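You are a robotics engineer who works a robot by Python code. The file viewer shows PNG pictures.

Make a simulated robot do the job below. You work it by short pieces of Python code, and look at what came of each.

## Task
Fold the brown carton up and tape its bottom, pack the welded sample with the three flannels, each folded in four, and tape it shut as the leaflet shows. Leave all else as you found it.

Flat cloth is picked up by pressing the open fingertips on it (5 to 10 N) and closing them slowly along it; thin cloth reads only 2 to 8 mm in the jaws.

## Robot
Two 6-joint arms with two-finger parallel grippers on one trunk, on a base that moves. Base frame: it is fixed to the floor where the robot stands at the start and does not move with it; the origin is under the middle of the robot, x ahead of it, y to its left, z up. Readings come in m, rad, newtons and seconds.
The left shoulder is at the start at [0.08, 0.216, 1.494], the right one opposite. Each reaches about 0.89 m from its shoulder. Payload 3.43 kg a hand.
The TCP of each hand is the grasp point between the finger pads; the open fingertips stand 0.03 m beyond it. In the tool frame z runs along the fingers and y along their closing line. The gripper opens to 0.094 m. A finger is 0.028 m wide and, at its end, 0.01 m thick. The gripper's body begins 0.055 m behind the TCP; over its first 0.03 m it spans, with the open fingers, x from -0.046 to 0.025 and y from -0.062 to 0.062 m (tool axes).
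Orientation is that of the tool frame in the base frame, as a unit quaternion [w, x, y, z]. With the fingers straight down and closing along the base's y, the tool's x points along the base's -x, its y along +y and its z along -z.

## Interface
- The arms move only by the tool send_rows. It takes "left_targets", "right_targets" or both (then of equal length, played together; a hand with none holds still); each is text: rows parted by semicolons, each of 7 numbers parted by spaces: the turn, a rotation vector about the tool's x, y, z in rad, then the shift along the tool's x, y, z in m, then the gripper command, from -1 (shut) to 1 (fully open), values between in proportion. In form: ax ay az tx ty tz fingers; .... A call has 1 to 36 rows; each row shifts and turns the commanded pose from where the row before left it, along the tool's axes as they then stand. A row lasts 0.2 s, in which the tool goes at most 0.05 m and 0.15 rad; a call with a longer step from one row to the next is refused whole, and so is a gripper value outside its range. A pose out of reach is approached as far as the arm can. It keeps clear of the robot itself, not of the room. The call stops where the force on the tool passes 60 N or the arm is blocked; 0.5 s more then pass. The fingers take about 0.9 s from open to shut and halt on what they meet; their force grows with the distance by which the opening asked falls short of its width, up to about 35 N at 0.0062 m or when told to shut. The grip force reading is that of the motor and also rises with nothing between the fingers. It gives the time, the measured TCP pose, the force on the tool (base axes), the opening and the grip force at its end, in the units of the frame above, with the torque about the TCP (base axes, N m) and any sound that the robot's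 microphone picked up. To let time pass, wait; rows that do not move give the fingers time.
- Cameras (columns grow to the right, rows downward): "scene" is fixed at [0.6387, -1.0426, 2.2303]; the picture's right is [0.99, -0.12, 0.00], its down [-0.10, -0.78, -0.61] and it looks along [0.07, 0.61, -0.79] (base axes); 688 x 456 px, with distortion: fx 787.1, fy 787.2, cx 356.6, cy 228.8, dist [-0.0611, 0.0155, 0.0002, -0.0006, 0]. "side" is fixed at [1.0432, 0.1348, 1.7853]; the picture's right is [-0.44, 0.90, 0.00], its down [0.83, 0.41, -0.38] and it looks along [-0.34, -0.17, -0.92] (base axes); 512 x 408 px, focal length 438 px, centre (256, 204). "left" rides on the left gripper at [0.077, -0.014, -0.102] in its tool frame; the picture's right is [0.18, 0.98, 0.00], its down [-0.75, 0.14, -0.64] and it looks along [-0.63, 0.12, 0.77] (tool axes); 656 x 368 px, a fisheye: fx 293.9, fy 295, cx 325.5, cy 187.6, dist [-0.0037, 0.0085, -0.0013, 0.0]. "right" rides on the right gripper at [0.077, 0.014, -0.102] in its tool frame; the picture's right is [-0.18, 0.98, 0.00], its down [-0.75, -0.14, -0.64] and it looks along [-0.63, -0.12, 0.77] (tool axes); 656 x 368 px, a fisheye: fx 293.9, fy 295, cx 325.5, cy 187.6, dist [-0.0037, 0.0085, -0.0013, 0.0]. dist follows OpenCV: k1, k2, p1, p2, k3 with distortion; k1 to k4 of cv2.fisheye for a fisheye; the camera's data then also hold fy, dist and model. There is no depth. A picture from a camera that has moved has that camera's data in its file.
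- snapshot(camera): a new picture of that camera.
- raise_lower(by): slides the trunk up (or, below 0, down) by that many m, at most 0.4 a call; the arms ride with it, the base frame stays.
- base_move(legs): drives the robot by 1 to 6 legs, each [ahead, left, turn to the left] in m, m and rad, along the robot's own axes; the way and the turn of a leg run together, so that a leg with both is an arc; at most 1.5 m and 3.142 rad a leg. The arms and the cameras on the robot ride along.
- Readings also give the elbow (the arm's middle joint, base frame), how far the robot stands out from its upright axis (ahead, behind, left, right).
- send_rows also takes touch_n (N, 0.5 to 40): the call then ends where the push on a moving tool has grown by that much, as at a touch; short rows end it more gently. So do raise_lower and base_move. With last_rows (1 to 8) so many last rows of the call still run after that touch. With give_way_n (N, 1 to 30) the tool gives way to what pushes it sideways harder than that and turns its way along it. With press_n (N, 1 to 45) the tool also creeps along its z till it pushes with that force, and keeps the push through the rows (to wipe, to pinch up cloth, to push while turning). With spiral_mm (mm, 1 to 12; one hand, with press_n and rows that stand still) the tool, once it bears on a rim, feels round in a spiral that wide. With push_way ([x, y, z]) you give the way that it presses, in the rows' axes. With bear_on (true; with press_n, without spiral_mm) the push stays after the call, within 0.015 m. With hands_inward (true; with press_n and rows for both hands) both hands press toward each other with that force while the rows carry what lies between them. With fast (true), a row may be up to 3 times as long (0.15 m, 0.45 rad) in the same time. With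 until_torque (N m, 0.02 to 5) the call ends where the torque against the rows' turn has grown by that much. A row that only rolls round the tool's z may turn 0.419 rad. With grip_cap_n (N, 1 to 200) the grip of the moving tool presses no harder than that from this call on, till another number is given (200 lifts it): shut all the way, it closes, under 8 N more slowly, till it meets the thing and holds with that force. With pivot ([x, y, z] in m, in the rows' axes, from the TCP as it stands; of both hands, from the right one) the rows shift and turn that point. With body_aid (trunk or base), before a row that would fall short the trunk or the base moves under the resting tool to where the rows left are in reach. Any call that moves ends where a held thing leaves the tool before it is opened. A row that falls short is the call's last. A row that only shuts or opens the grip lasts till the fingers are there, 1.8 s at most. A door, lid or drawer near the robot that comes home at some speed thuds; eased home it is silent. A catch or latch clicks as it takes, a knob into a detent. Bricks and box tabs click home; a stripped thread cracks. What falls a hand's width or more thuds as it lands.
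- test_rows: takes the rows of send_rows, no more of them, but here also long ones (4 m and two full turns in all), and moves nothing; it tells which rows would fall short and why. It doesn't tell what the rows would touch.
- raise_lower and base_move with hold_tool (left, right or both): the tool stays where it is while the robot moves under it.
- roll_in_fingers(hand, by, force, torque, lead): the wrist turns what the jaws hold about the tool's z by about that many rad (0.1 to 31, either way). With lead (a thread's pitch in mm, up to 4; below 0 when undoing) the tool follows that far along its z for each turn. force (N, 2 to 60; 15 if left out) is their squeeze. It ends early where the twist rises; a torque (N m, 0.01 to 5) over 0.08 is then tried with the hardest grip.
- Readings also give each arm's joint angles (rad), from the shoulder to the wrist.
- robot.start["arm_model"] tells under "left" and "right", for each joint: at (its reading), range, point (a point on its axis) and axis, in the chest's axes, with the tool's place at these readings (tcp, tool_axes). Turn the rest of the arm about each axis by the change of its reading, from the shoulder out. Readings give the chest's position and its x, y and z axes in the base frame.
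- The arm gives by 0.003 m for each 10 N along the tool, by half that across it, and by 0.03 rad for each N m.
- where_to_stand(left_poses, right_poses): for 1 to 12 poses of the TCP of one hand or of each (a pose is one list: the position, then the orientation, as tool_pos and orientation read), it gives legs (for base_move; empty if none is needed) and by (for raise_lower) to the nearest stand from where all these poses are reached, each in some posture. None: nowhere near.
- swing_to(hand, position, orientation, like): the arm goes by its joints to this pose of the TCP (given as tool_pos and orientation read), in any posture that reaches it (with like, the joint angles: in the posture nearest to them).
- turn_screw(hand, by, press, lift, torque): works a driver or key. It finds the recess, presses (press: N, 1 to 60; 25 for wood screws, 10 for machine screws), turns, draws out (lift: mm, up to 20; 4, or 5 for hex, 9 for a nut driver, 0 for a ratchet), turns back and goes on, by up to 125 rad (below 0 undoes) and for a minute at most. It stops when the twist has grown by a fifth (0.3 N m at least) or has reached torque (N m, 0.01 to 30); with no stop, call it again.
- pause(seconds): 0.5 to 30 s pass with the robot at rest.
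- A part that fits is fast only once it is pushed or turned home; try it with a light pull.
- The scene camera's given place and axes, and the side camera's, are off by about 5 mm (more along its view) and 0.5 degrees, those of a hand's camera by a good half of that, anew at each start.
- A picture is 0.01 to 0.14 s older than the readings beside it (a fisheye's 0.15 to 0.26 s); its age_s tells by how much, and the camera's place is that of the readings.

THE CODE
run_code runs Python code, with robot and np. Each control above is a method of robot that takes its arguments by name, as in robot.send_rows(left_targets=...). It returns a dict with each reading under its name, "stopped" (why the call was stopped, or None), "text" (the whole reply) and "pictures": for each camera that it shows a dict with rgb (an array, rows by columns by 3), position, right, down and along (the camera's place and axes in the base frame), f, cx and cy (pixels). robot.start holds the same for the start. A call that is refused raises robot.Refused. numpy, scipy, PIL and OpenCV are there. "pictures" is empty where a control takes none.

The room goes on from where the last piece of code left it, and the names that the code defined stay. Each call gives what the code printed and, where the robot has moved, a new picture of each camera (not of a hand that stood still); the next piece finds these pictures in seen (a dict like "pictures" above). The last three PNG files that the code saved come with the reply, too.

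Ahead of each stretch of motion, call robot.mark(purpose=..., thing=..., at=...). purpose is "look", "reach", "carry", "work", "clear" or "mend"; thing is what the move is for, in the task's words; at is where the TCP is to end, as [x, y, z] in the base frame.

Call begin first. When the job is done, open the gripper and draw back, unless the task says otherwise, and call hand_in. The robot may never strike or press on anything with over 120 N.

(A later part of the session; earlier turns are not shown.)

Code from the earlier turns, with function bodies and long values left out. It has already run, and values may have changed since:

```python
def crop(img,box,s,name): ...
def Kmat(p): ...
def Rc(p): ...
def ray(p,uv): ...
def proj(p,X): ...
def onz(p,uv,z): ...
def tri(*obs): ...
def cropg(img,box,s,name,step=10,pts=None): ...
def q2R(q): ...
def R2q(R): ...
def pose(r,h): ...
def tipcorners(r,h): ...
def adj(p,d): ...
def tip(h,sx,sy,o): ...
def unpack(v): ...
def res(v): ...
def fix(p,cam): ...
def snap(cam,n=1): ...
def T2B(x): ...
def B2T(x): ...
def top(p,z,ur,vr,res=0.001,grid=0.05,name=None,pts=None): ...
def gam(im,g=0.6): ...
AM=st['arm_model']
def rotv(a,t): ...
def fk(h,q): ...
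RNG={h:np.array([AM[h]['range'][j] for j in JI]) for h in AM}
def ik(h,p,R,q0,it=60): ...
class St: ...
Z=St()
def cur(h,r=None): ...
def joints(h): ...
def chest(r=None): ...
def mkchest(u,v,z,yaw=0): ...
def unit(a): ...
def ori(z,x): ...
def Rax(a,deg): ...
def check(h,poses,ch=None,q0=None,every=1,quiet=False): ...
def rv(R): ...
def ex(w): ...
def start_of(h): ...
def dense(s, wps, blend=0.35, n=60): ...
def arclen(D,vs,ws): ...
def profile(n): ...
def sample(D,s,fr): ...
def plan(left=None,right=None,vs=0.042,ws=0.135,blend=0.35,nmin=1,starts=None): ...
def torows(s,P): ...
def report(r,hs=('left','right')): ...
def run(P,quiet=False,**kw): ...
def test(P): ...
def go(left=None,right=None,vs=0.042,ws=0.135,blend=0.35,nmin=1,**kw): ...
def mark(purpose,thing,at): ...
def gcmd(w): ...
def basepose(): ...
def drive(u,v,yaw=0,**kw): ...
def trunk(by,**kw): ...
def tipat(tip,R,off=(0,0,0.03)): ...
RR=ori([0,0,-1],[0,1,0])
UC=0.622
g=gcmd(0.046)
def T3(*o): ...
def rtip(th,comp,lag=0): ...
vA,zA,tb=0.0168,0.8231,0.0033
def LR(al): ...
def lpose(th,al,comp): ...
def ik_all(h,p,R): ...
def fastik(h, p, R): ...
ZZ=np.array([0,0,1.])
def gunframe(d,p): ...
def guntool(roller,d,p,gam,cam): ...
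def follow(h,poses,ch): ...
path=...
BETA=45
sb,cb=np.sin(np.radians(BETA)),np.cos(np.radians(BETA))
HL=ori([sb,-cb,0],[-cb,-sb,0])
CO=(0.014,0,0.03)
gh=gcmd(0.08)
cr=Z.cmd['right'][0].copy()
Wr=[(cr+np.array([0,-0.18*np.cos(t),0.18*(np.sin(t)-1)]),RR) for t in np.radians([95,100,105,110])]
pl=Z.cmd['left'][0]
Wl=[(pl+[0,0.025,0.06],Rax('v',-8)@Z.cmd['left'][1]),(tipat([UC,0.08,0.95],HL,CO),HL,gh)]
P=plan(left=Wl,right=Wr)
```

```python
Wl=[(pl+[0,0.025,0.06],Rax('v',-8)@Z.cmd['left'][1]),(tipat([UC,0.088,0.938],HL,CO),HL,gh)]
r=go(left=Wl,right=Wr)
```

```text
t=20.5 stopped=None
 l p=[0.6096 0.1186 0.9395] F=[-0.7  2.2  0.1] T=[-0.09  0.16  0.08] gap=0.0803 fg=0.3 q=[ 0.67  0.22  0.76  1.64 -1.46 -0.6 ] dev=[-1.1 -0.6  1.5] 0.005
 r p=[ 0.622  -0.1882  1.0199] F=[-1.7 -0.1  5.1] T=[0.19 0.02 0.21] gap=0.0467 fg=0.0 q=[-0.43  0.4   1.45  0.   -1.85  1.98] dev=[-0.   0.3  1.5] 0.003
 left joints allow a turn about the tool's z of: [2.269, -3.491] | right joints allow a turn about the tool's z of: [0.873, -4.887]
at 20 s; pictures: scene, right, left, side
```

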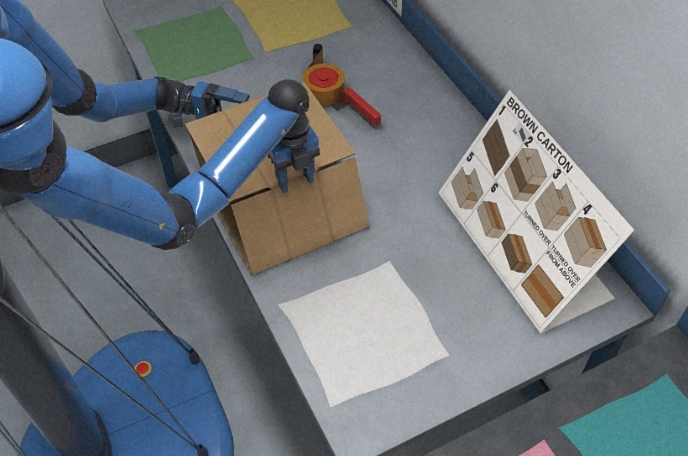

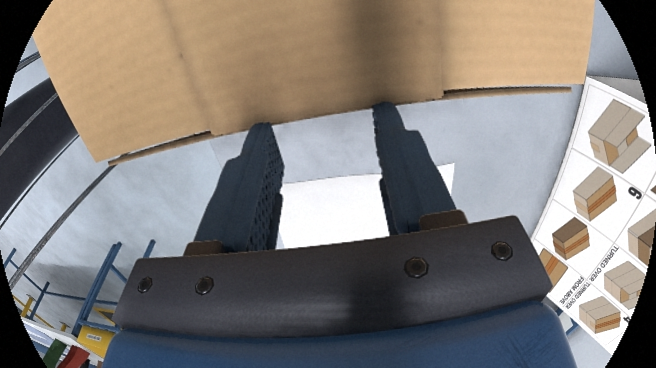

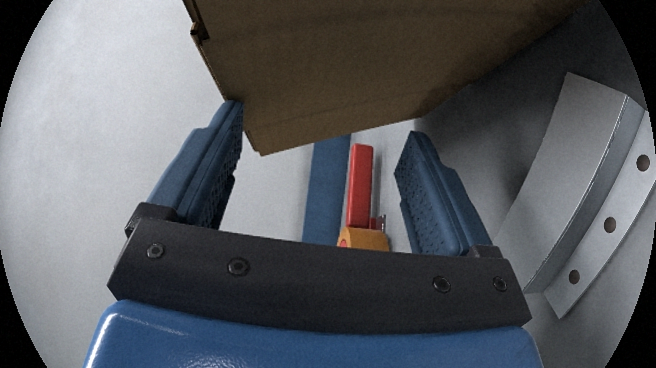

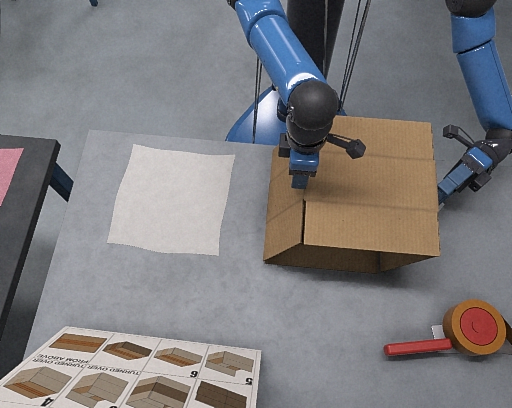

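```python
Wr=[(cr+np.array([0,-0.18*np.cos(t),0.18*(np.sin(t)-1)+0.003]),RR) for t in np.radians([106,101,96,91,86])]
r=go(right=Wr,vs=0.02)
S=snap('scene',3); D=snap('side',3)
cropg(S['rgb'],(180,80,400,290),5,'a.png',10)
cropg(D['rgb'],(240,90,450,285),5,'b.png',10)
```

```text
t=22.0 stopped=None
 r p=[ 0.6226 -0.2633  1.0333] F=[0.3 1.5 2. ] T=[ 0.03 -0.02  0.06] gap=0.0467 fg=0.1 q=[-0.28  0.34  1.59  0.   -1.92  1.83] dev=[ 0.6 -0.6  1.5] 0.003
 right joints allow a turn about the tool's z of: [1.047, -4.712]
at 22 s; pictures: scene, right, side, a.png, b.png
```

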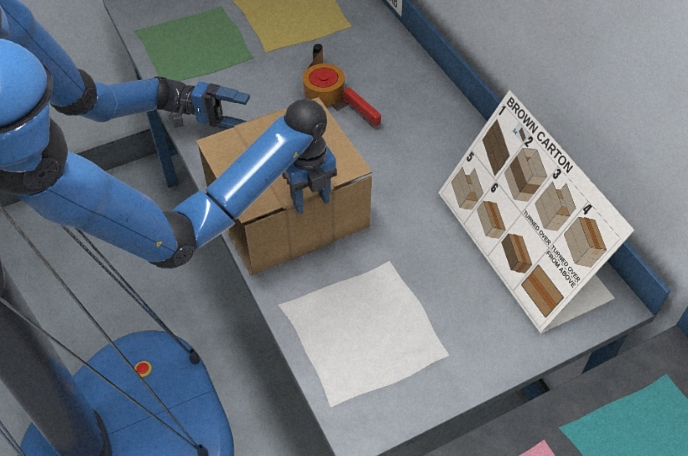

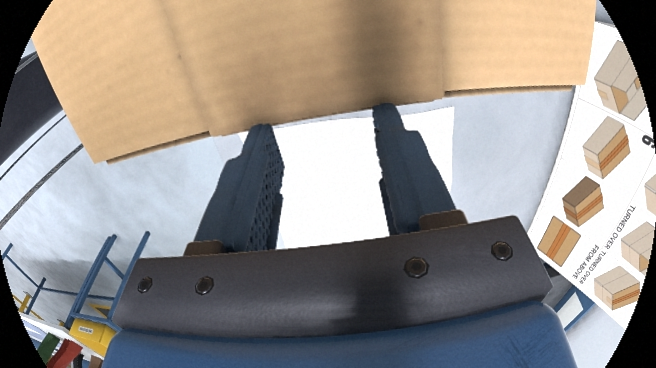

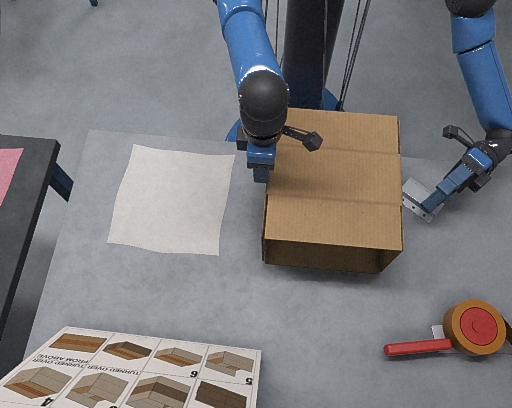

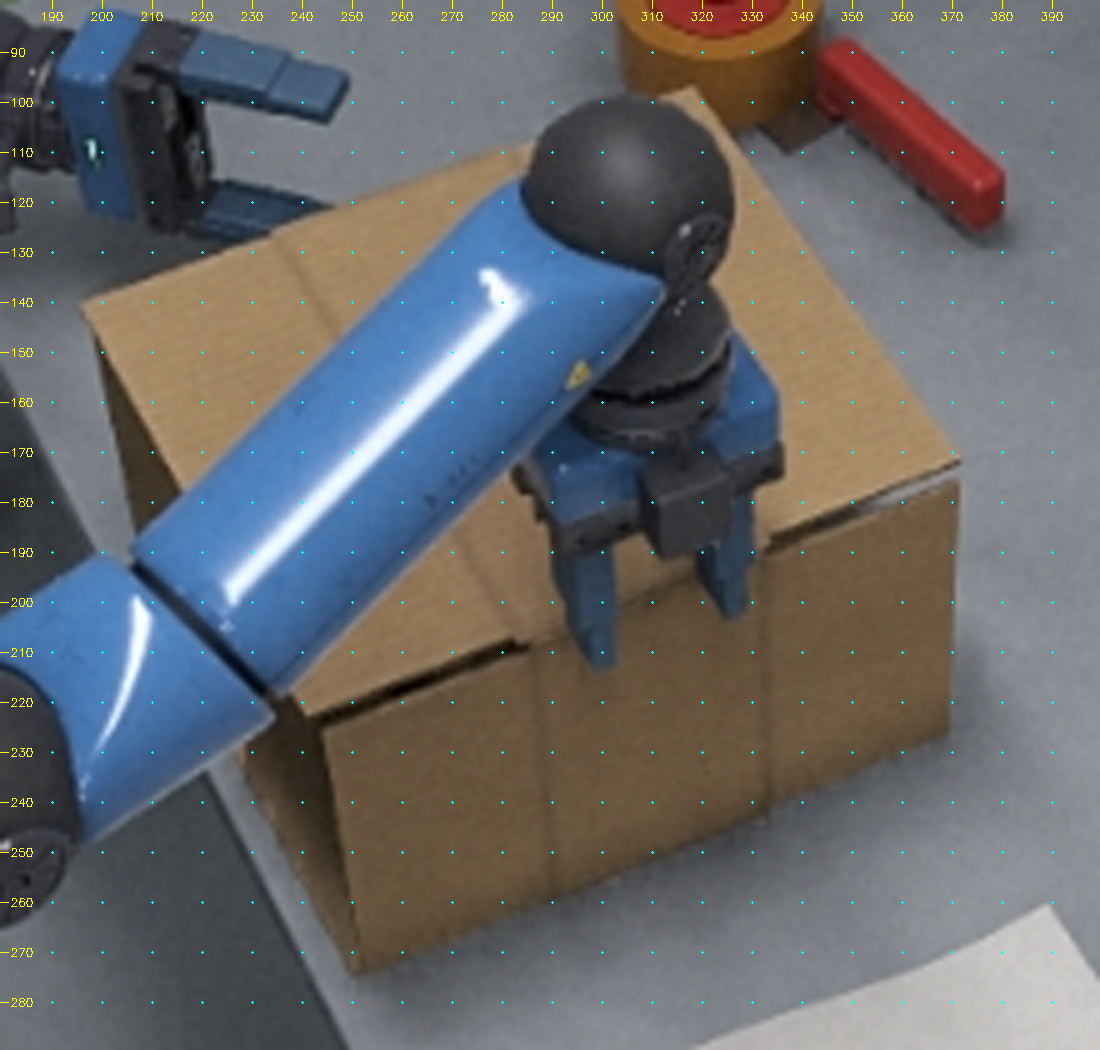

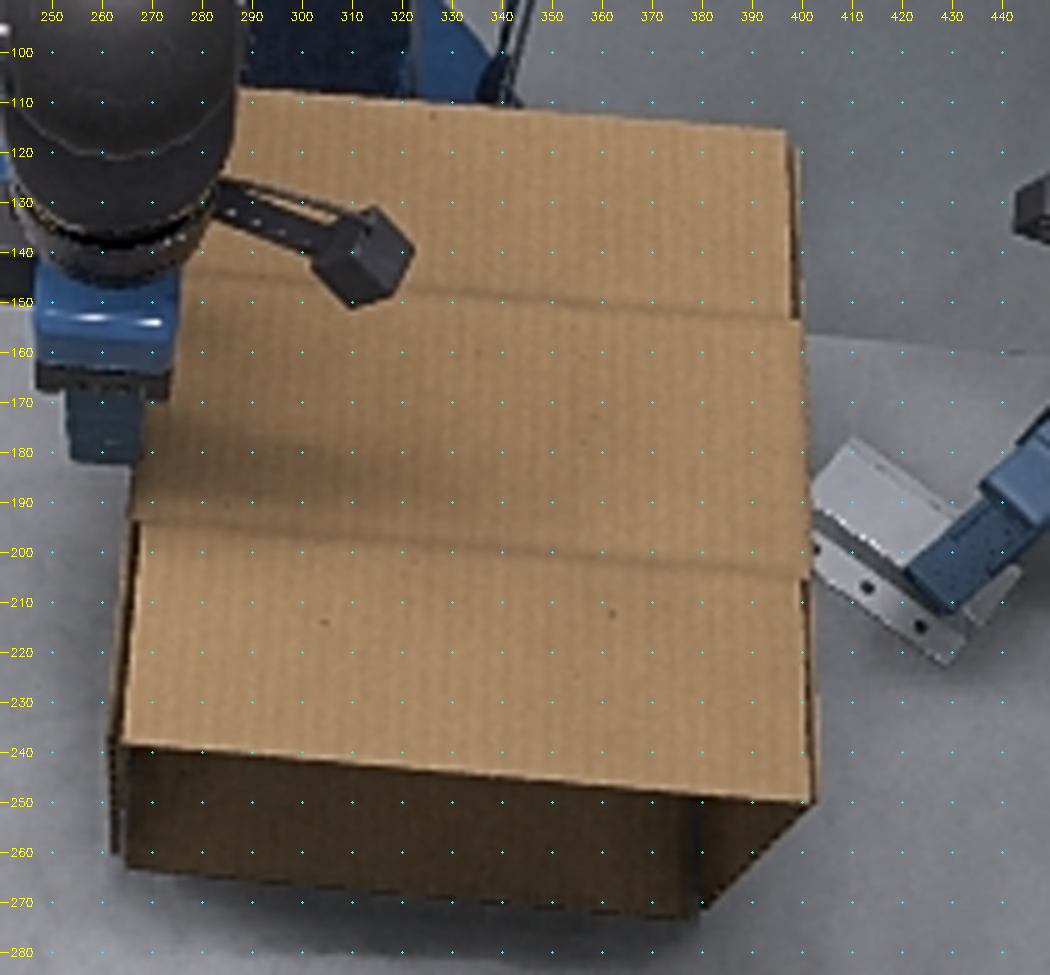

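```python
Wr=[(cr+np.array([0,-0.18*np.cos(t),0.18*(np.sin(t)-1)+0.003]),RR) for t in np.radians([82,77,72,67,62])]
r=go(right=Wr,vs=0.02)
S=snap('scene',3); D=snap('side',3)
cropg(S['rgb'],(180,80,400,290),5,'a.png',10)
cropg(D['rgb'],(220,90,450,285),5,'b.png',10)
```

```text
t=23.4 stopped=None
 r p=[ 0.6225 -0.3349  1.0107] F=[-0.3  0.7  0.3] T=[0.05 0.17 0.1 ] gap=0.0467 fg=0.1 q=[-0.13  0.28  1.59  0.   -1.87  1.68] dev=[ 0.5 -0.3 -0.5] 0.003
 right joints allow a turn about the tool's z of: [1.222, -4.538]
at 23 s; pictures: scene, right, side, a.png, b.png
```

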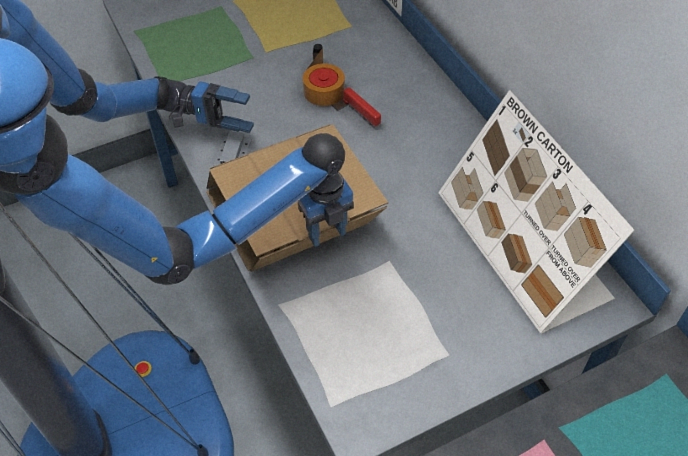

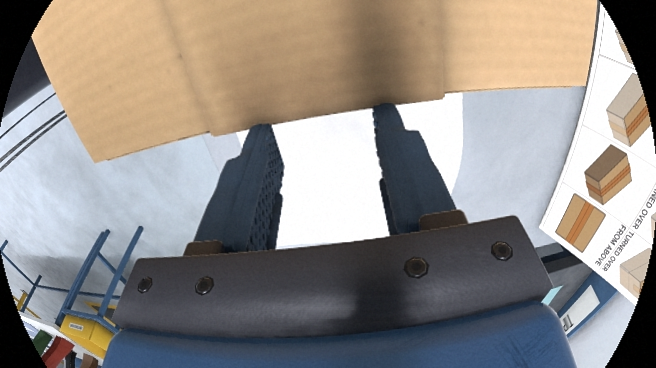

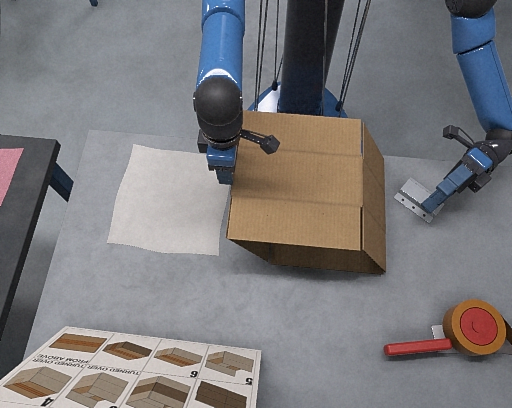

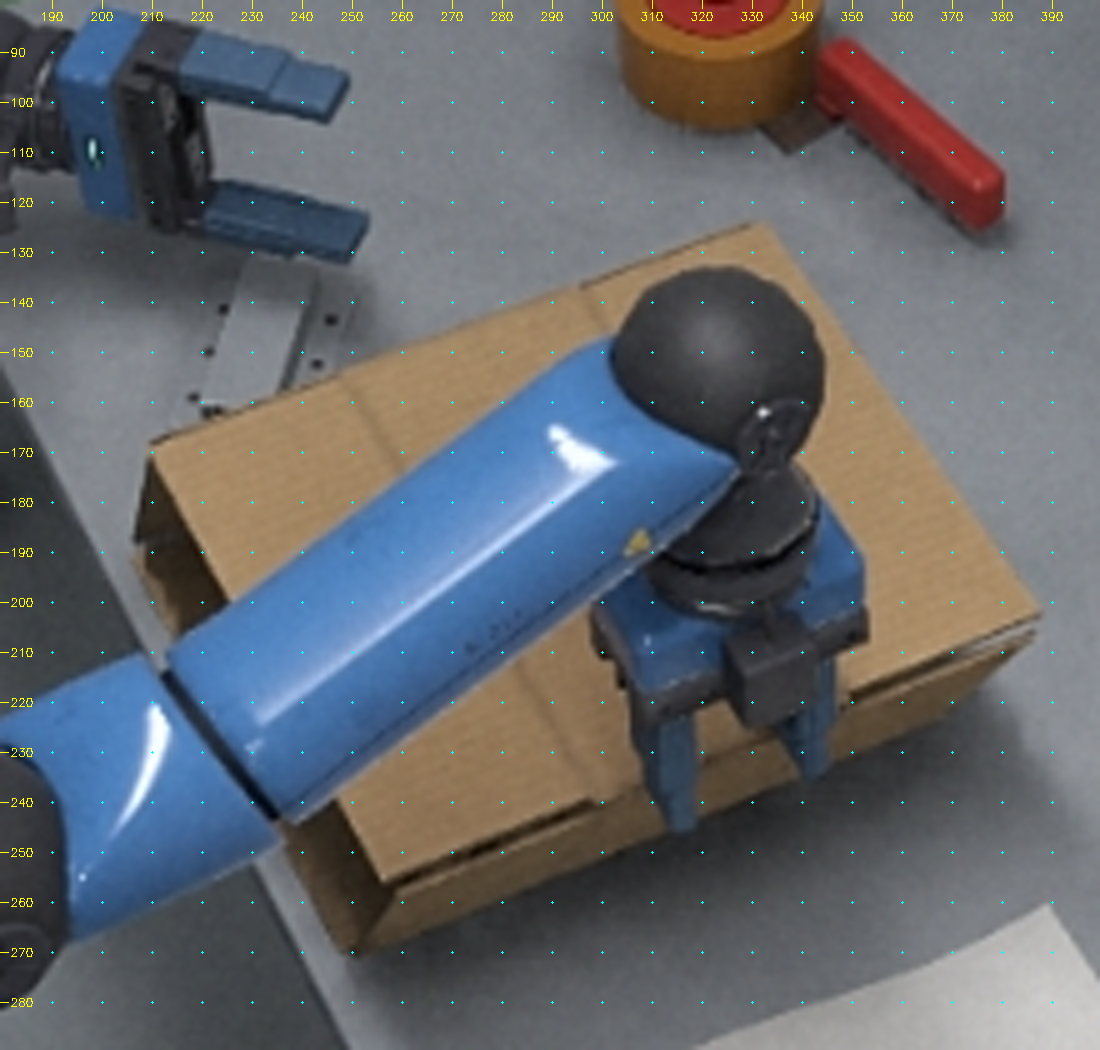

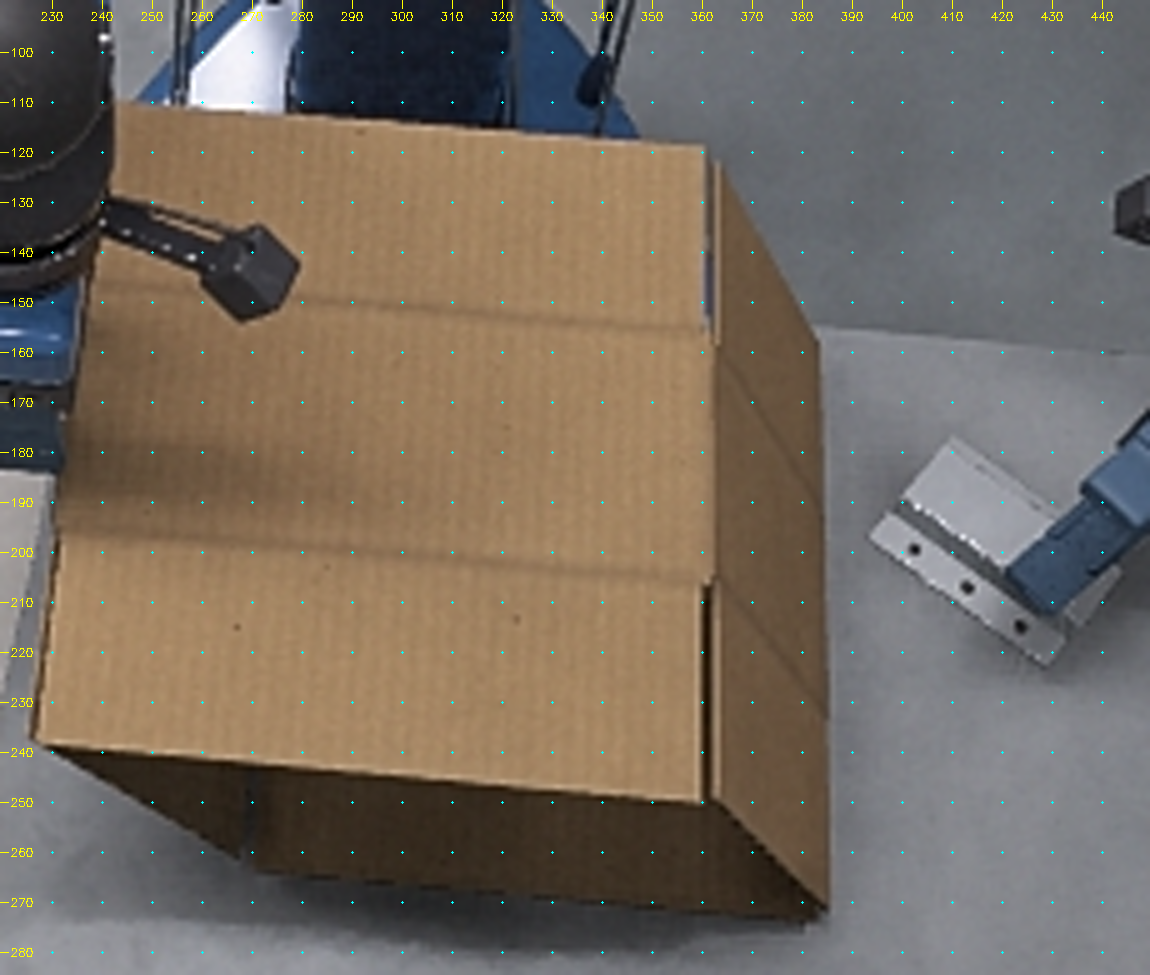

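```python
Wr=[(cr+np.array([0,-0.18*np.cos(t),0.18*(np.sin(t)-1)+0.003]),RR) for t in np.radians([57,52,47,42,37])]
r=go(right=Wr,vs=0.016)
S=snap('scene',3); D=snap('side',3)
cropg(S['rgb'],(180,100,420,310),5,'a.png',10)
cropg(D['rgb'],(190,90,450,285),5,'b.png',10)
```

```text
t=25.1 stopped=None
 r p=[ 0.622  -0.3944  0.9604] F=[-1.   2.2  1.6] T=[-0.15 -0.01  0.06] gap=0.0467 fg=0.1 q=[ 0.    0.26  1.47  0.   -1.73  1.55] dev=[ 0.  -0.5 -0.2] 0.000
 right joints allow a turn about the tool's z of: [1.396, -4.538]
at 25 s; pictures: scene, right, side, a.png, b.png
```

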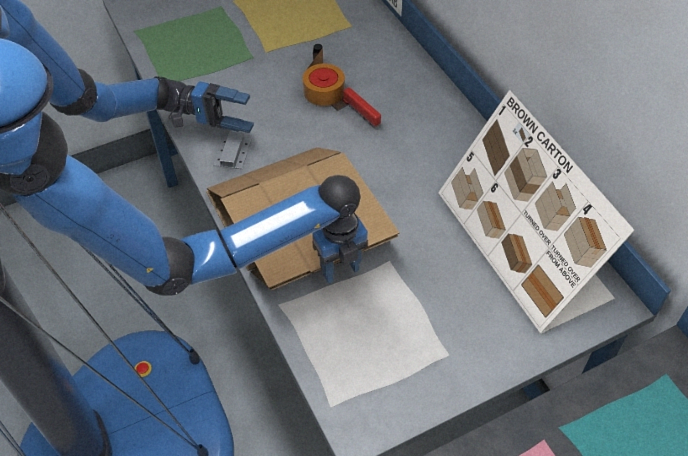

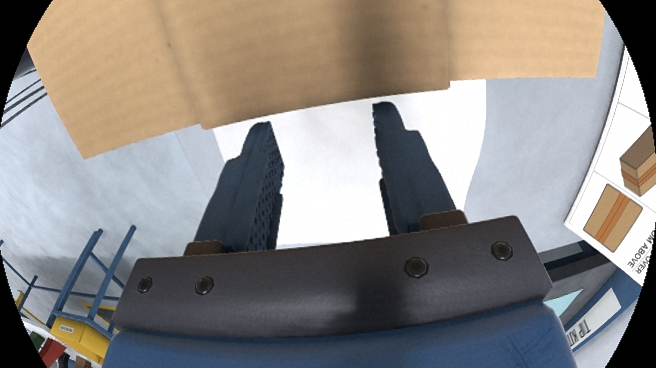

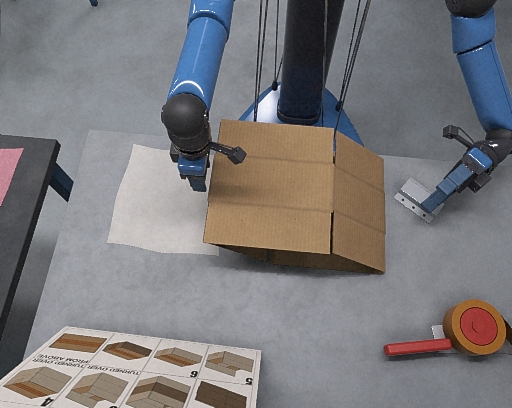

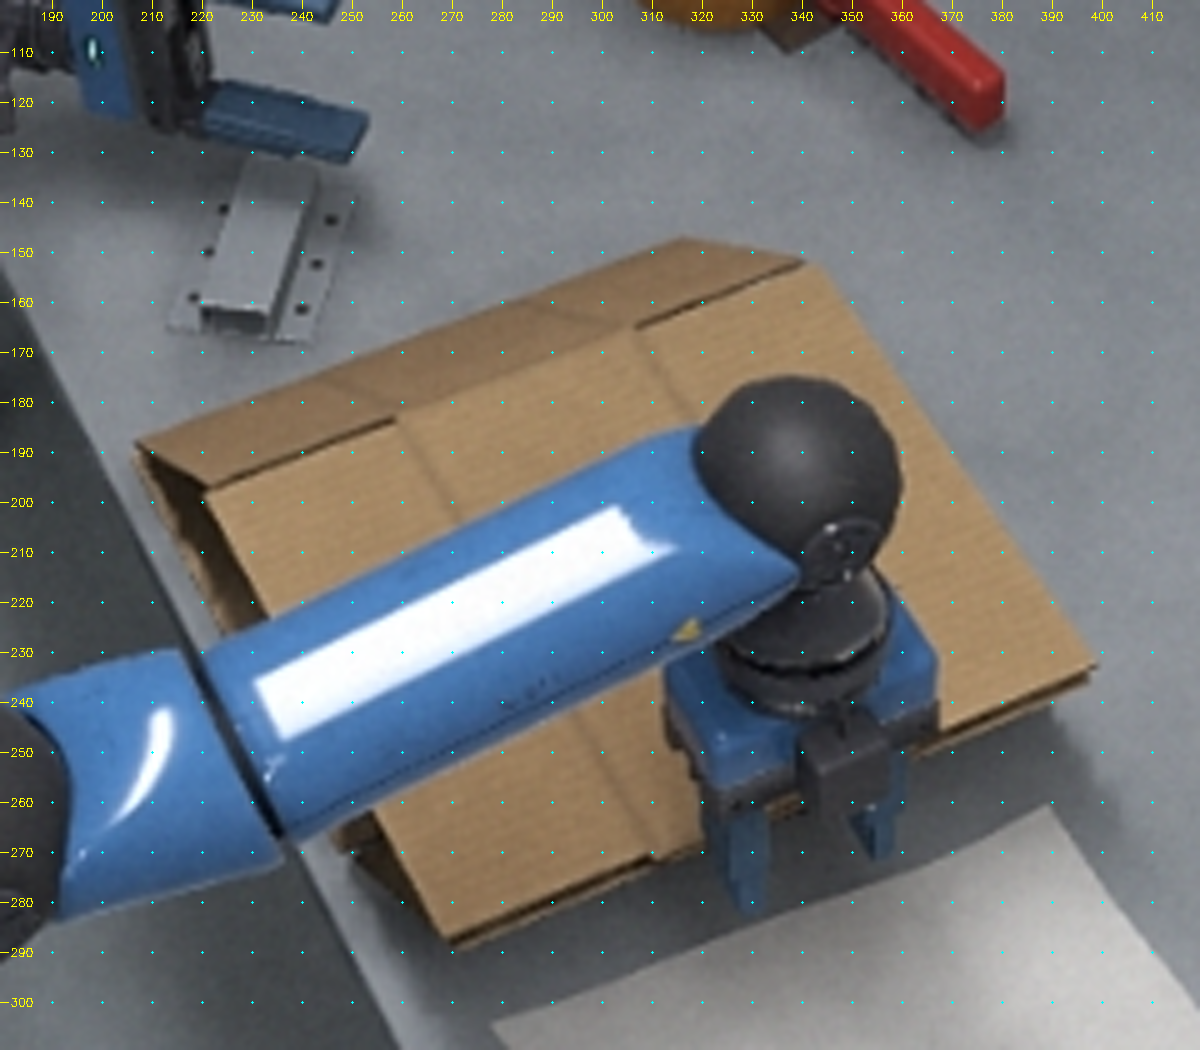

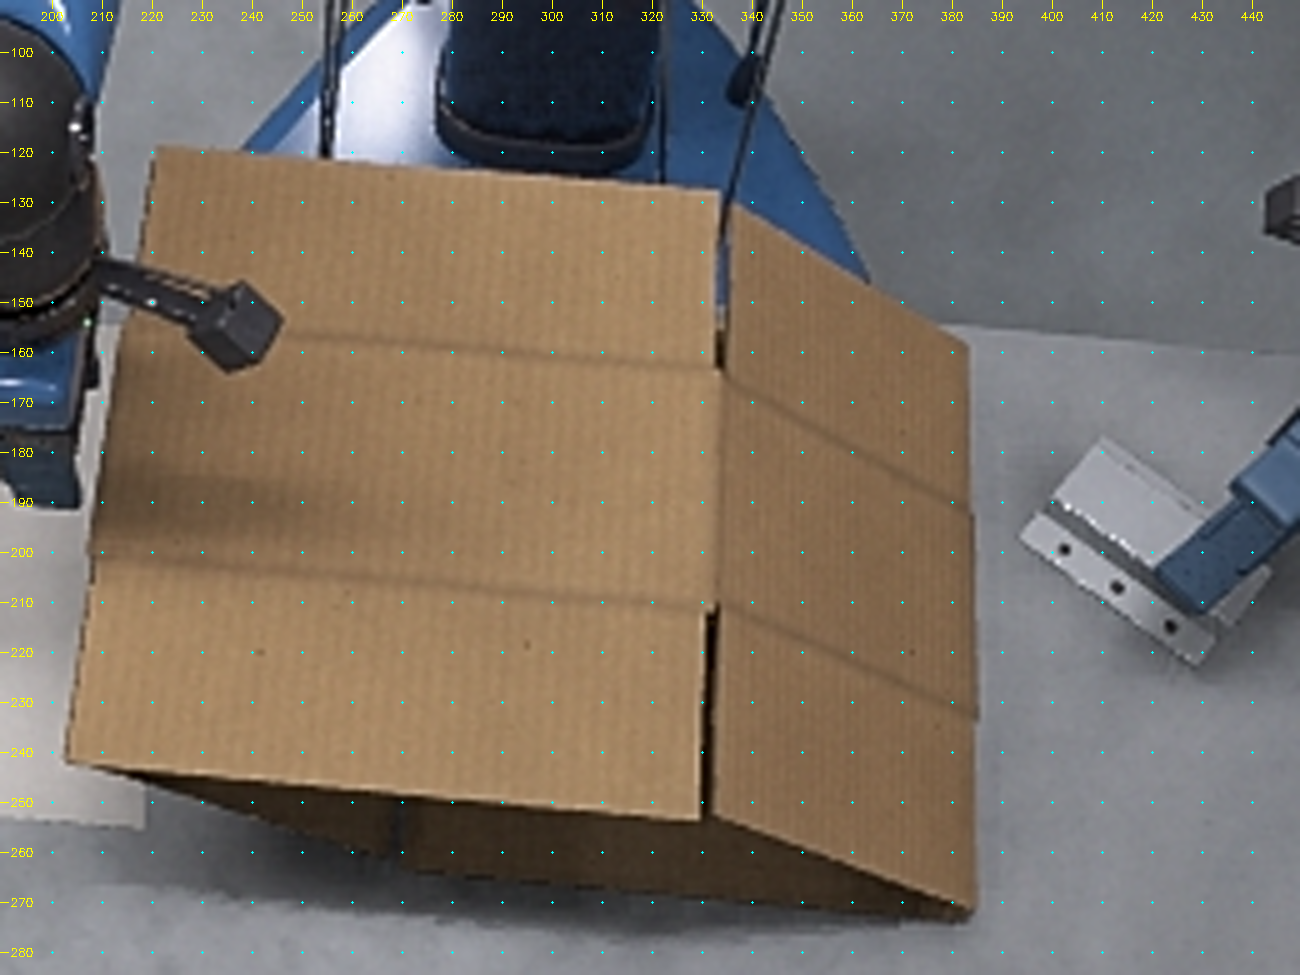

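```python
for a,b in(((399,232.5),(203.5,242)),((340.5,152),(329.5,253.5)),((269,286.5),(221,118.5)),((220.5,198),(333.5,127.5)),((306.5,165),(331.5,211.5)),((258.5,183),(333.5,164)),((316,147),(384,271)),((206.5,188),(383.5,159))): print(T3((S,a),(D,b)))
```

```text
(array([ 0.7706, -0.368 ,  0.9376]), [0.0008, 0.0008])
(array([ 0.767 , -0.112 ,  0.9374]), [0.0021, 0.0021])
(array([ 0.4784, -0.37  ,  0.9414]), [0.0004, 0.0004])
(array([ 0.4767, -0.1156,  0.9416]), [0.0001, 0.0001])
(array([ 0.6799, -0.1135,  0.9413]), [0.0005, 0.0005])
(array([ 0.5665, -0.1117,  0.9383]), [0.0005, 0.0005])
(array([0.7643, 0.0238, 0.8295]), [0.0001, 0.0001])
(array([0.48  , 0.0267, 0.8254]), [0.0004, 0.0004])
at 25 s; pictures: none, as the robot has not moved
```

```python
def rnotch(th,A,dz=0,dv=0):
    t=np.radians(th); return (tipat([UC,A-0.26-0.18*np.cos(t)+dv,zA+0.18*np.sin(t)+dz],RR,CO),RR,g)
def lback(th,A,gap=0,ell=0.068):
    t=np.radians(th); c=np.array([UC,A-ell*np.cos(t)+(tb+gap)*np.sin(t),zA+ell*np.sin(t)+(tb+gap)*np.cos(t)])
    return (tipat(c+[0,0,0.048],HL,CO),HL,gh)
A0,A1=0.027,-0.045
mark('work','brown carton',rnotch(155,A1)[0])
P=plan(left=[lback(39,A0,0.012),lback(39,A0,0.001)],right=[rnotch(39,A0,-0.0005,-0.006),rnotch(39,A0,-0.0005,-0.001)],vs=0.03)
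fr=profile(13)[0]
for f in fr:
    th=39+51*f; A=A0+(A1-A0)*f
    P['left'].append(lback(th,A,0.001-0.001*f)); P['right'].append(rnotch(th,A,-0.0005-0.002*f**2,-0.001+0.002*f))
check('left',P['left'],every=6); check('right',P['right'],every=6)
r=run(P)
```

```text
l 0 p [0.611 0.104 0.936] q [ 0.64  0.2   0.77  1.67 -1.43 -0.61] err 0.000 mar 0.57 dq 0.03 elb [0.27 0.11 1.15] wr [0.47 0.25 0.94]
l 6 p [0.611 0.005 0.921] q [ 0.37  0.08  0.87  1.83 -1.22 -0.67] err 0.000 mar 0.79 dq 0.03 elb [0.24 0.07 1.14] wr [0.47 0.15 0.92]
l 12 p [ 0.611 -0.006  0.937] q [ 0.33  0.03  1.    1.83 -1.17 -0.6 ] err 0.000 mar 0.83 dq 0.01 elb [0.23 0.06 1.13] wr [0.47 0.14 0.94]
l 17 p [ 0.611 -0.011  0.939] q [ 0.32  0.02  1.02  1.83 -1.16 -0.59] err 0.000 mar 0.85 dq 0.00 elb [0.22 0.06 1.13] wr [0.47 0.13 0.94]
r 0 p [ 0.622 -0.394  0.962] q [ 0.    0.26  1.47 -0.   -1.73  1.55] err 0.000 mar 0.28 dq 0.00 elb [ 0.3  -0.39  1.15] wr [ 0.62 -0.39  1.17]
r 6 p [ 0.622 -0.384  0.978] q [-0.02  0.26  1.51 -0.   -1.78  1.57] err 0.000 mar 0.23 dq 0.02 elb [ 0.3  -0.38  1.15] wr [ 0.62 -0.38  1.18]
r 12 p [ 0.622 -0.35   1.022] q [-0.1   0.29  1.62 -0.   -1.91  1.65] err 0.000 mar 0.10 dq 0.02 elb [ 0.31 -0.37  1.16] wr [ 0.62 -0.35  1.23]
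r 17 p [ 0.622 -0.318  1.031] q [-0.17  0.3   1.63 -0.   -1.93  1.72] err 0.000 mar 0.08 dq 0.01 elb [ 0.31 -0.36  1.16] wr [ 0.62 -0.32  1.24]
t=29.0 stopped=None
 l p=[ 0.6101 -0.0113  0.9393] F=[-0.7  1.8  0. ] T=[-0.34  0.18  0.1 ] gap=0.0803 fg=0.0 q=[ 0.32  0.01  1.03  1.83 -1.15 -0.58] dev=[-0.6 -0.7  0.2] 0.007
 r p=[ 0.6219 -0.318   1.0303] F=[-0.3 -0.6 -0.5] T=[0.06 0.08 0.27] gap=0.0467 fg=0.0 q=[-0.17  0.3   1.63 -0.   -1.93  1.72] dev=[-0.1 -0.  -0.3] 0.008
 left joints allow a turn about the tool's z of: [2.269, -3.491] | right joints allow a turn about the tool's z of: [1.222, -4.712]
at 29 s; pictures: scene, right, left, side
```

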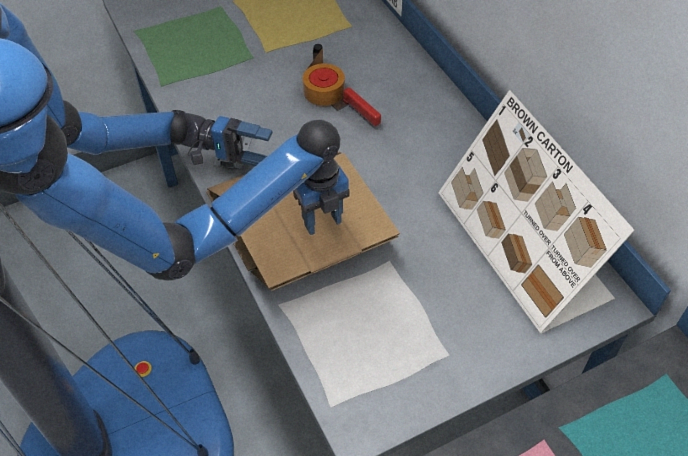

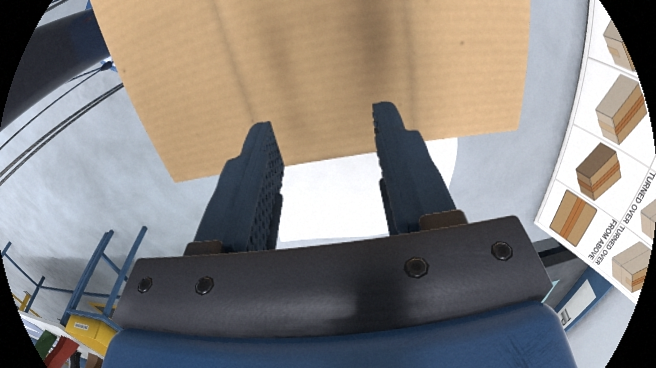

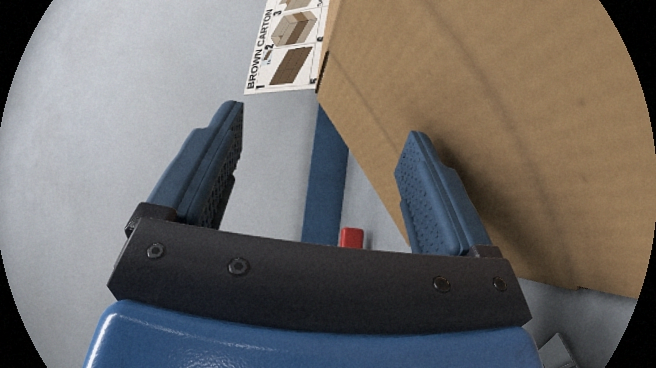

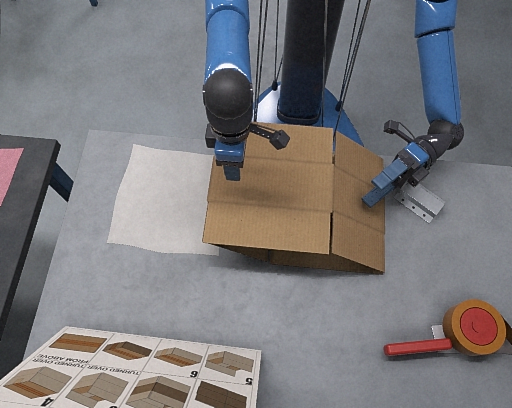

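```python
def HRb(b): s_,c_=np.sin(np.radians(b)),np.cos(np.radians(b)); return ori([s_,c_,0],[-c_,s_,0])
def HLb(b): s_,c_=np.sin(np.radians(b)),np.cos(np.radians(b)); return ori([s_,-c_,0],[-c_,-s_,0])
HR=HRb(38); WV=0.0525; gv=gcmd(0.05)
def rfork(th,A,press=0,back=0):
    t=np.radians(th); R=Rax('u',-th/2)@HR
    apex=np.array([0.618,A-0.26-0.18*np.cos(t),zA+0.18*np.sin(t)])
    b=np.array([0,np.cos(t/2),-np.sin(t/2)]); up=np.array([0,np.sin(t/2),np.cos(t/2)])
    a=max(0.032,(WV/2-tb*np.cos(t/2))/np.sin(t/2)) if th>=90 else 0.0338
    low=apex+a*np.array([0,np.cos(t),-np.sin(t)])+tb*np.array([0,-np.sin(t),-np.cos(t)])
    if th>=90: a=(WV/2-tb*np.cos(t/2))/np.sin(t/2); low=apex+a*np.array([0,np.cos(t),-np.sin(t)])+tb*np.array([0,-np.sin(t),-np.cos(t)])
    return (tipat(low+up*WV/2-back*b-press*ZZ,R,CO),R,gv)
mark('mend','brown carton',rfork(90,A1)[0])
p0,R0_=Z.cmd['right']; Rf=rfork(39,A0)[1]
P=plan(left=[lback(39,A0,0.001)],right=[(np.array([0.618,-0.44,1.02]),R0_@ex(0.6*rv(R0_.T@Rf))),rfork(39,A0,0.004,0.06),rfork(39,A0,0.002,0)])
n0=len(P['left'])
for f in profile(12)[0]:
    th=39+51*f; A=A0+(A1-A0)*f
    P['left'].append(lback(th,A,0.001)); P['right'].append(rfork(th,A,0.002*max(0,(f-0.7)/0.3)))
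check('left',P['left'],every=9); check('right',P['right'],every=4)
HANDPTS=np.array([[x,y,z] for x in(-.046,.025) for y in(-.062,.062) for z in(-.055,-.085)]+[[.098,0,-.107],[.075,0,-.09],[-.06,0,-.08]])
def tips(g_): return np.array([[x,s*((g_+1)*0.0235+o),0.03] for x in(-.014,.014) for s in(-1,1) for o in(0.001,0.01)])
for p,R,g_ in P['right'][:n0]:
    X=p+np.r_[HANDPTS,tips(g_)]@R.T
    # signed distance outside the 39-degree sleeve section (top face / right wall)
    d=np.maximum(X[:,2]-0.940,(X[:,1]+0.233)*-np.sin(np.radians(39))-(X[:,2]-zA)*np.cos(np.radians(39))-tb); d=np.maximum(d,0.477-X[:,0])
    print(d.min().round(3),end=' ')
```

```text
l 0 p [ 0.611 -0.01   0.939] q [ 0.32  0.02  1.02  1.83 -1.16 -0.59] err 0.000 mar 0.85 dq 0.01 elb [0.22 0.06 1.13] wr [0.47 0.13 0.94]
l 9 p [0.611 0.001 0.925] q [ 0.35  0.06  0.91  1.84 -1.2  -0.65] err 0.000 mar 0.80 dq 0.01 elb [0.24 0.07 1.13] wr [0.47 0.15 0.93]
l 18 p [0.611 0.002 0.926] q [ 0.36  0.06  0.91  1.83 -1.21 -0.64] err 0.000 mar 0.80 dq 0.03 elb [0.24 0.07 1.13] wr [0.47 0.15 0.93]
l 27 p [ 0.611 -0.01   0.939] q [ 0.32  0.02  1.02  1.83 -1.16 -0.59] err 0.000 mar 0.85 dq 0.00 elb [0.22 0.06 1.13] wr [0.47 0.14 0.94]
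r 0 p [ 0.622 -0.323  1.03 ] q [-0.15  0.28  1.66  0.01 -1.9   1.68] err 0.000 mar 0.11 dq 0.04 elb [ 0.31 -0.37  1.16] wr [ 0.61 -0.33  1.23]
r 4 p [ 0.62  -0.382  1.025] q [ 0.08  0.07  1.86  0.23 -1.56  1.21] err 0.000 mar 0.45 dq 0.14 elb [ 0.24 -0.39  1.13] wr [ 0.54 -0.42  1.21]
r 8 p [ 0.617 -0.434  1.014] q [ 0.39 -0.02  1.76  0.73 -1.32  0.51] err 0.000 mar 0.69 dq 0.19 elb [ 0.2  -0.4   1.13] wr [ 0.49 -0.52  1.15]
r 12 p [ 0.612 -0.429  0.973] q [ 0.53  0.05  1.35  1.26 -1.33 -0.27] err 0.000 mar 0.68 dq 0.20 elb [ 0.22 -0.41  1.13] wr [ 0.48 -0.57  1.04]
r 16 p [ 0.611 -0.369  0.952] q [ 0.4   0.02  1.27  1.37 -1.23 -0.43] err 0.000 mar 0.78 dq 0.04 elb [ 0.21 -0.4   1.13] wr [ 0.48 -0.52  1.01]
r 20 p [ 0.611 -0.354  0.986] q [ 0.32 -0.06  1.54  1.17 -1.18 -0.26] err 0.000 mar 0.83 dq 0.06 elb [ 0.19 -0.39  1.13] wr [ 0.48 -0.49  1.07]
r 24 p [ 0.611 -0.328  1.006] q [ 0.2  -0.1   1.73  0.94 -1.11 -0.11] err 0.000 mar 0.84 dq 0.06 elb [ 0.17 -0.38  1.13] wr [ 0.48 -0.45  1.11]
r 27 p [ 0.611 -0.313  1.009] q [ 0.12 -0.12  1.78  0.81 -1.07 -0.03] err 0.000 mar 0.78 dq 0.02 elb [ 0.17 -0.38  1.13] wr [ 0.48 -0.43  1.12]
0.059 0.055 0.051 0.047 0.043 0.04 0.038 0.034 0.028 0.02 0.016 0.013 0.019 0.017 0.006 0.001
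at 29 s; pictures: none, as the robot has not moved
```

```python
r=run(P)
```

```text
t=35.0 stopped=None
 l p=[ 0.61   -0.0085  0.9404] F=[0.5 8.9 0.3] T=[ 0.06  0.01 -0.21] gap=0.0802 fg=0.1 q=[ 0.32  0.01  1.05  1.82 -1.15 -0.58] dev=[-0.7  1.1  1.3] 0.015
 r p=[ 0.6107 -0.313   1.0114] F=[-0.3 -6.   4.4] T=[ 0.28  0.06 -0.07] gap=0.0515 fg=5.7 q=[ 0.12 -0.12  1.8   0.8  -1.06 -0.02] dev=[ 0.2 -0.5  2.8] 0.012
 left joints allow a turn about the tool's z of: [2.443, -3.491] | right joints allow a turn about the tool's z of: [2.967, -2.967]
at 35 s; pictures: scene, right, side
```

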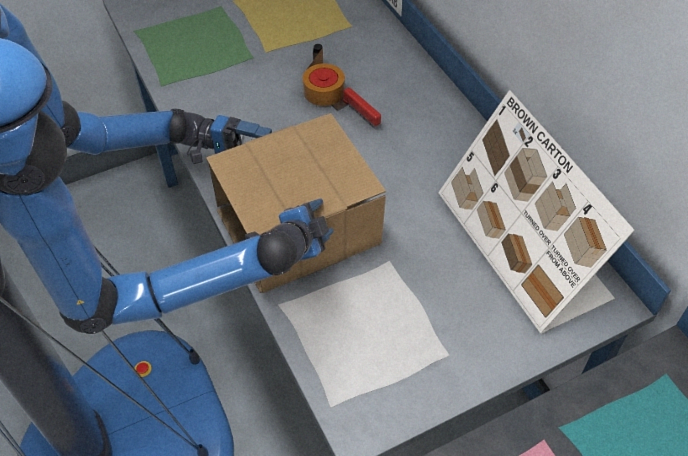

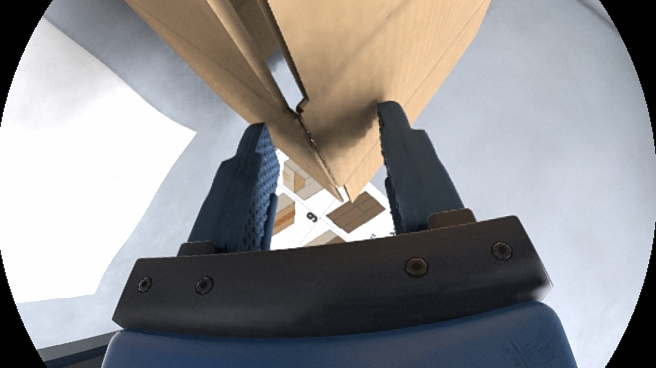

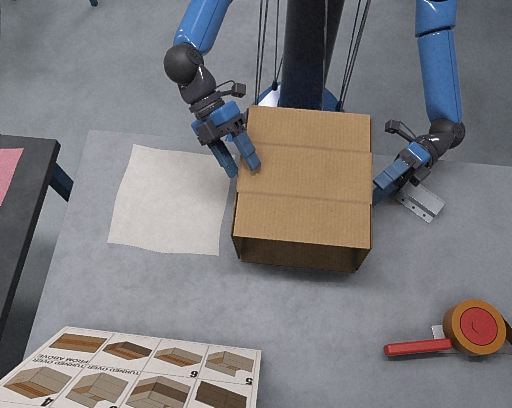

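```python
mark('work','brown carton',rfork(155,A1)[0])
pl=Z.cmd['left'][0].copy(); P={'left':[],'right':[]}
for f in profile(12)[0]:
    th=90+65*f
    P['right'].append(rfork(th,A1,0.0025))
    P['left'].append((pl+np.array([0,0.012*min(1,f*20)+0.172*np.sin(np.radians(th-90)),0.02*f]),HL,gh))
check('left',P['left'],every=11); check('right',P['right'],every=4)
r=run(P)
```

```text
l 0 p [0.611 0.005 0.94 ] q [ 0.37  0.03  1.01  1.8  -1.2  -0.58] err 0.000 mar 0.81 dq 0.05 elb [0.23 0.06 1.13] wr [0.47 0.15 0.94]
l 11 p [0.611 0.158 0.959] q [ 0.75  0.26  0.77  1.6  -1.53 -0.54] err 0.000 mar 0.48 dq 0.01 elb [0.28 0.13 1.15] wr [0.47 0.3  0.96]
r 0 p [ 0.611 -0.306  1.009] q [ 0.09 -0.12  1.79  0.78 -1.06 -0.01] err 0.000 mar 0.77 dq 0.03 elb [ 0.17 -0.38  1.13] wr [ 0.48 -0.42  1.13]
r 4 p [ 0.611 -0.236  0.999] q [-0.22 -0.11  1.81  0.36 -0.94  0.3 ] err 0.000 mar 0.75 dq 0.11 elb [ 0.17 -0.38  1.13] wr [ 0.48 -0.32  1.14]
r 8 p [ 0.611 -0.173  0.958] q [-0.49 -0.02  1.64 -0.06 -0.89  0.61] err 0.000 mar 0.93 dq 0.10 elb [ 0.2  -0.37  1.13] wr [ 0.48 -0.23  1.11]
r 11 p [ 0.611 -0.148  0.926] q [-0.59  0.05  1.48 -0.25 -0.87  0.75] err 0.000 mar 1.09 dq 0.03 elb [ 0.22 -0.35  1.13] wr [ 0.48 -0.18  1.08]
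t=36.8 stopped=stopped in row 7 (right hand): the held thing left the tool; the commanded pose is now the measured one
 l p=[0.6099 0.0997 0.9518] F=[ 0.3  0.6 -0.4] T=[-0.22  0.15  0.04] gap=0.0803 fg=0.0 q=[ 0.63  0.14  0.92  1.65 -1.42 -0.52]
 r p=[ 0.6105 -0.2125  0.9875] F=[-1.9 -0.8  1.7] T=[ 0.23  0.05 -0.03] gap=0.0491 fg=0.3 q=[-0.32 -0.09  1.78  0.21 -0.91  0.41]
 left joints allow a turn about the tool's z of: [2.443, -3.491] | right joints allow a turn about the tool's z of: [2.443, -3.316] | stopped in row 7 (right hand): the held thing left the tool; the commanded pose is now the measured one
at 37 s; pictures: scene, right, left, side
```

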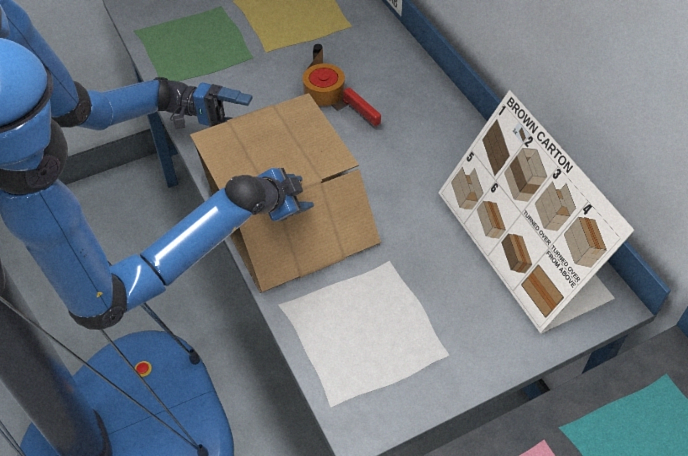

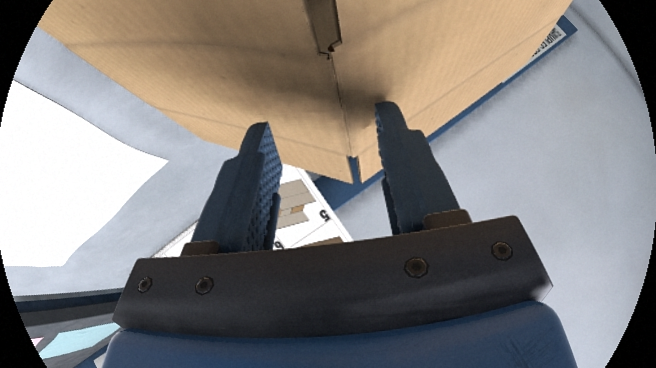

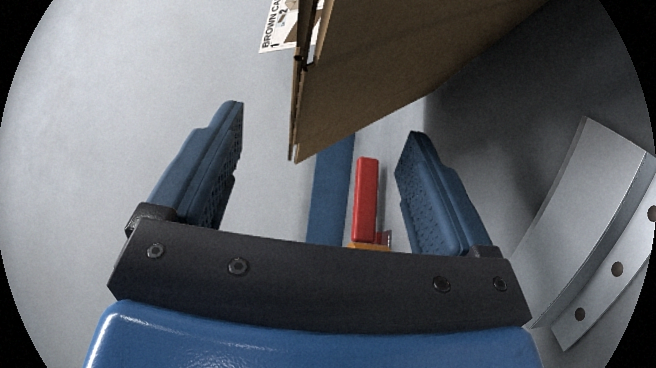

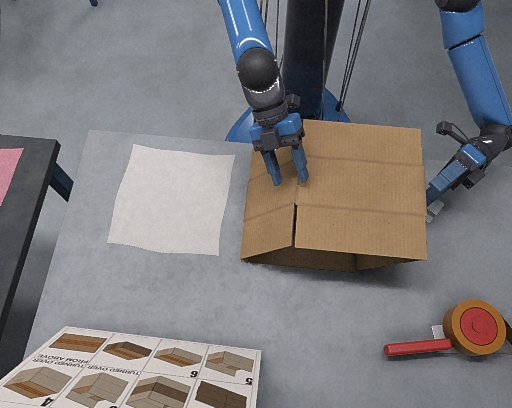

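```python
S=snap('scene',3); D=snap('side',3)
cropg(S['rgb'],(180,80,400,300),5,'a.png',10)
cropg(D['rgb'],(230,100,450,285),5,'b.png',10)
```

```text
at 37 s; pictures: a.png, b.png
```

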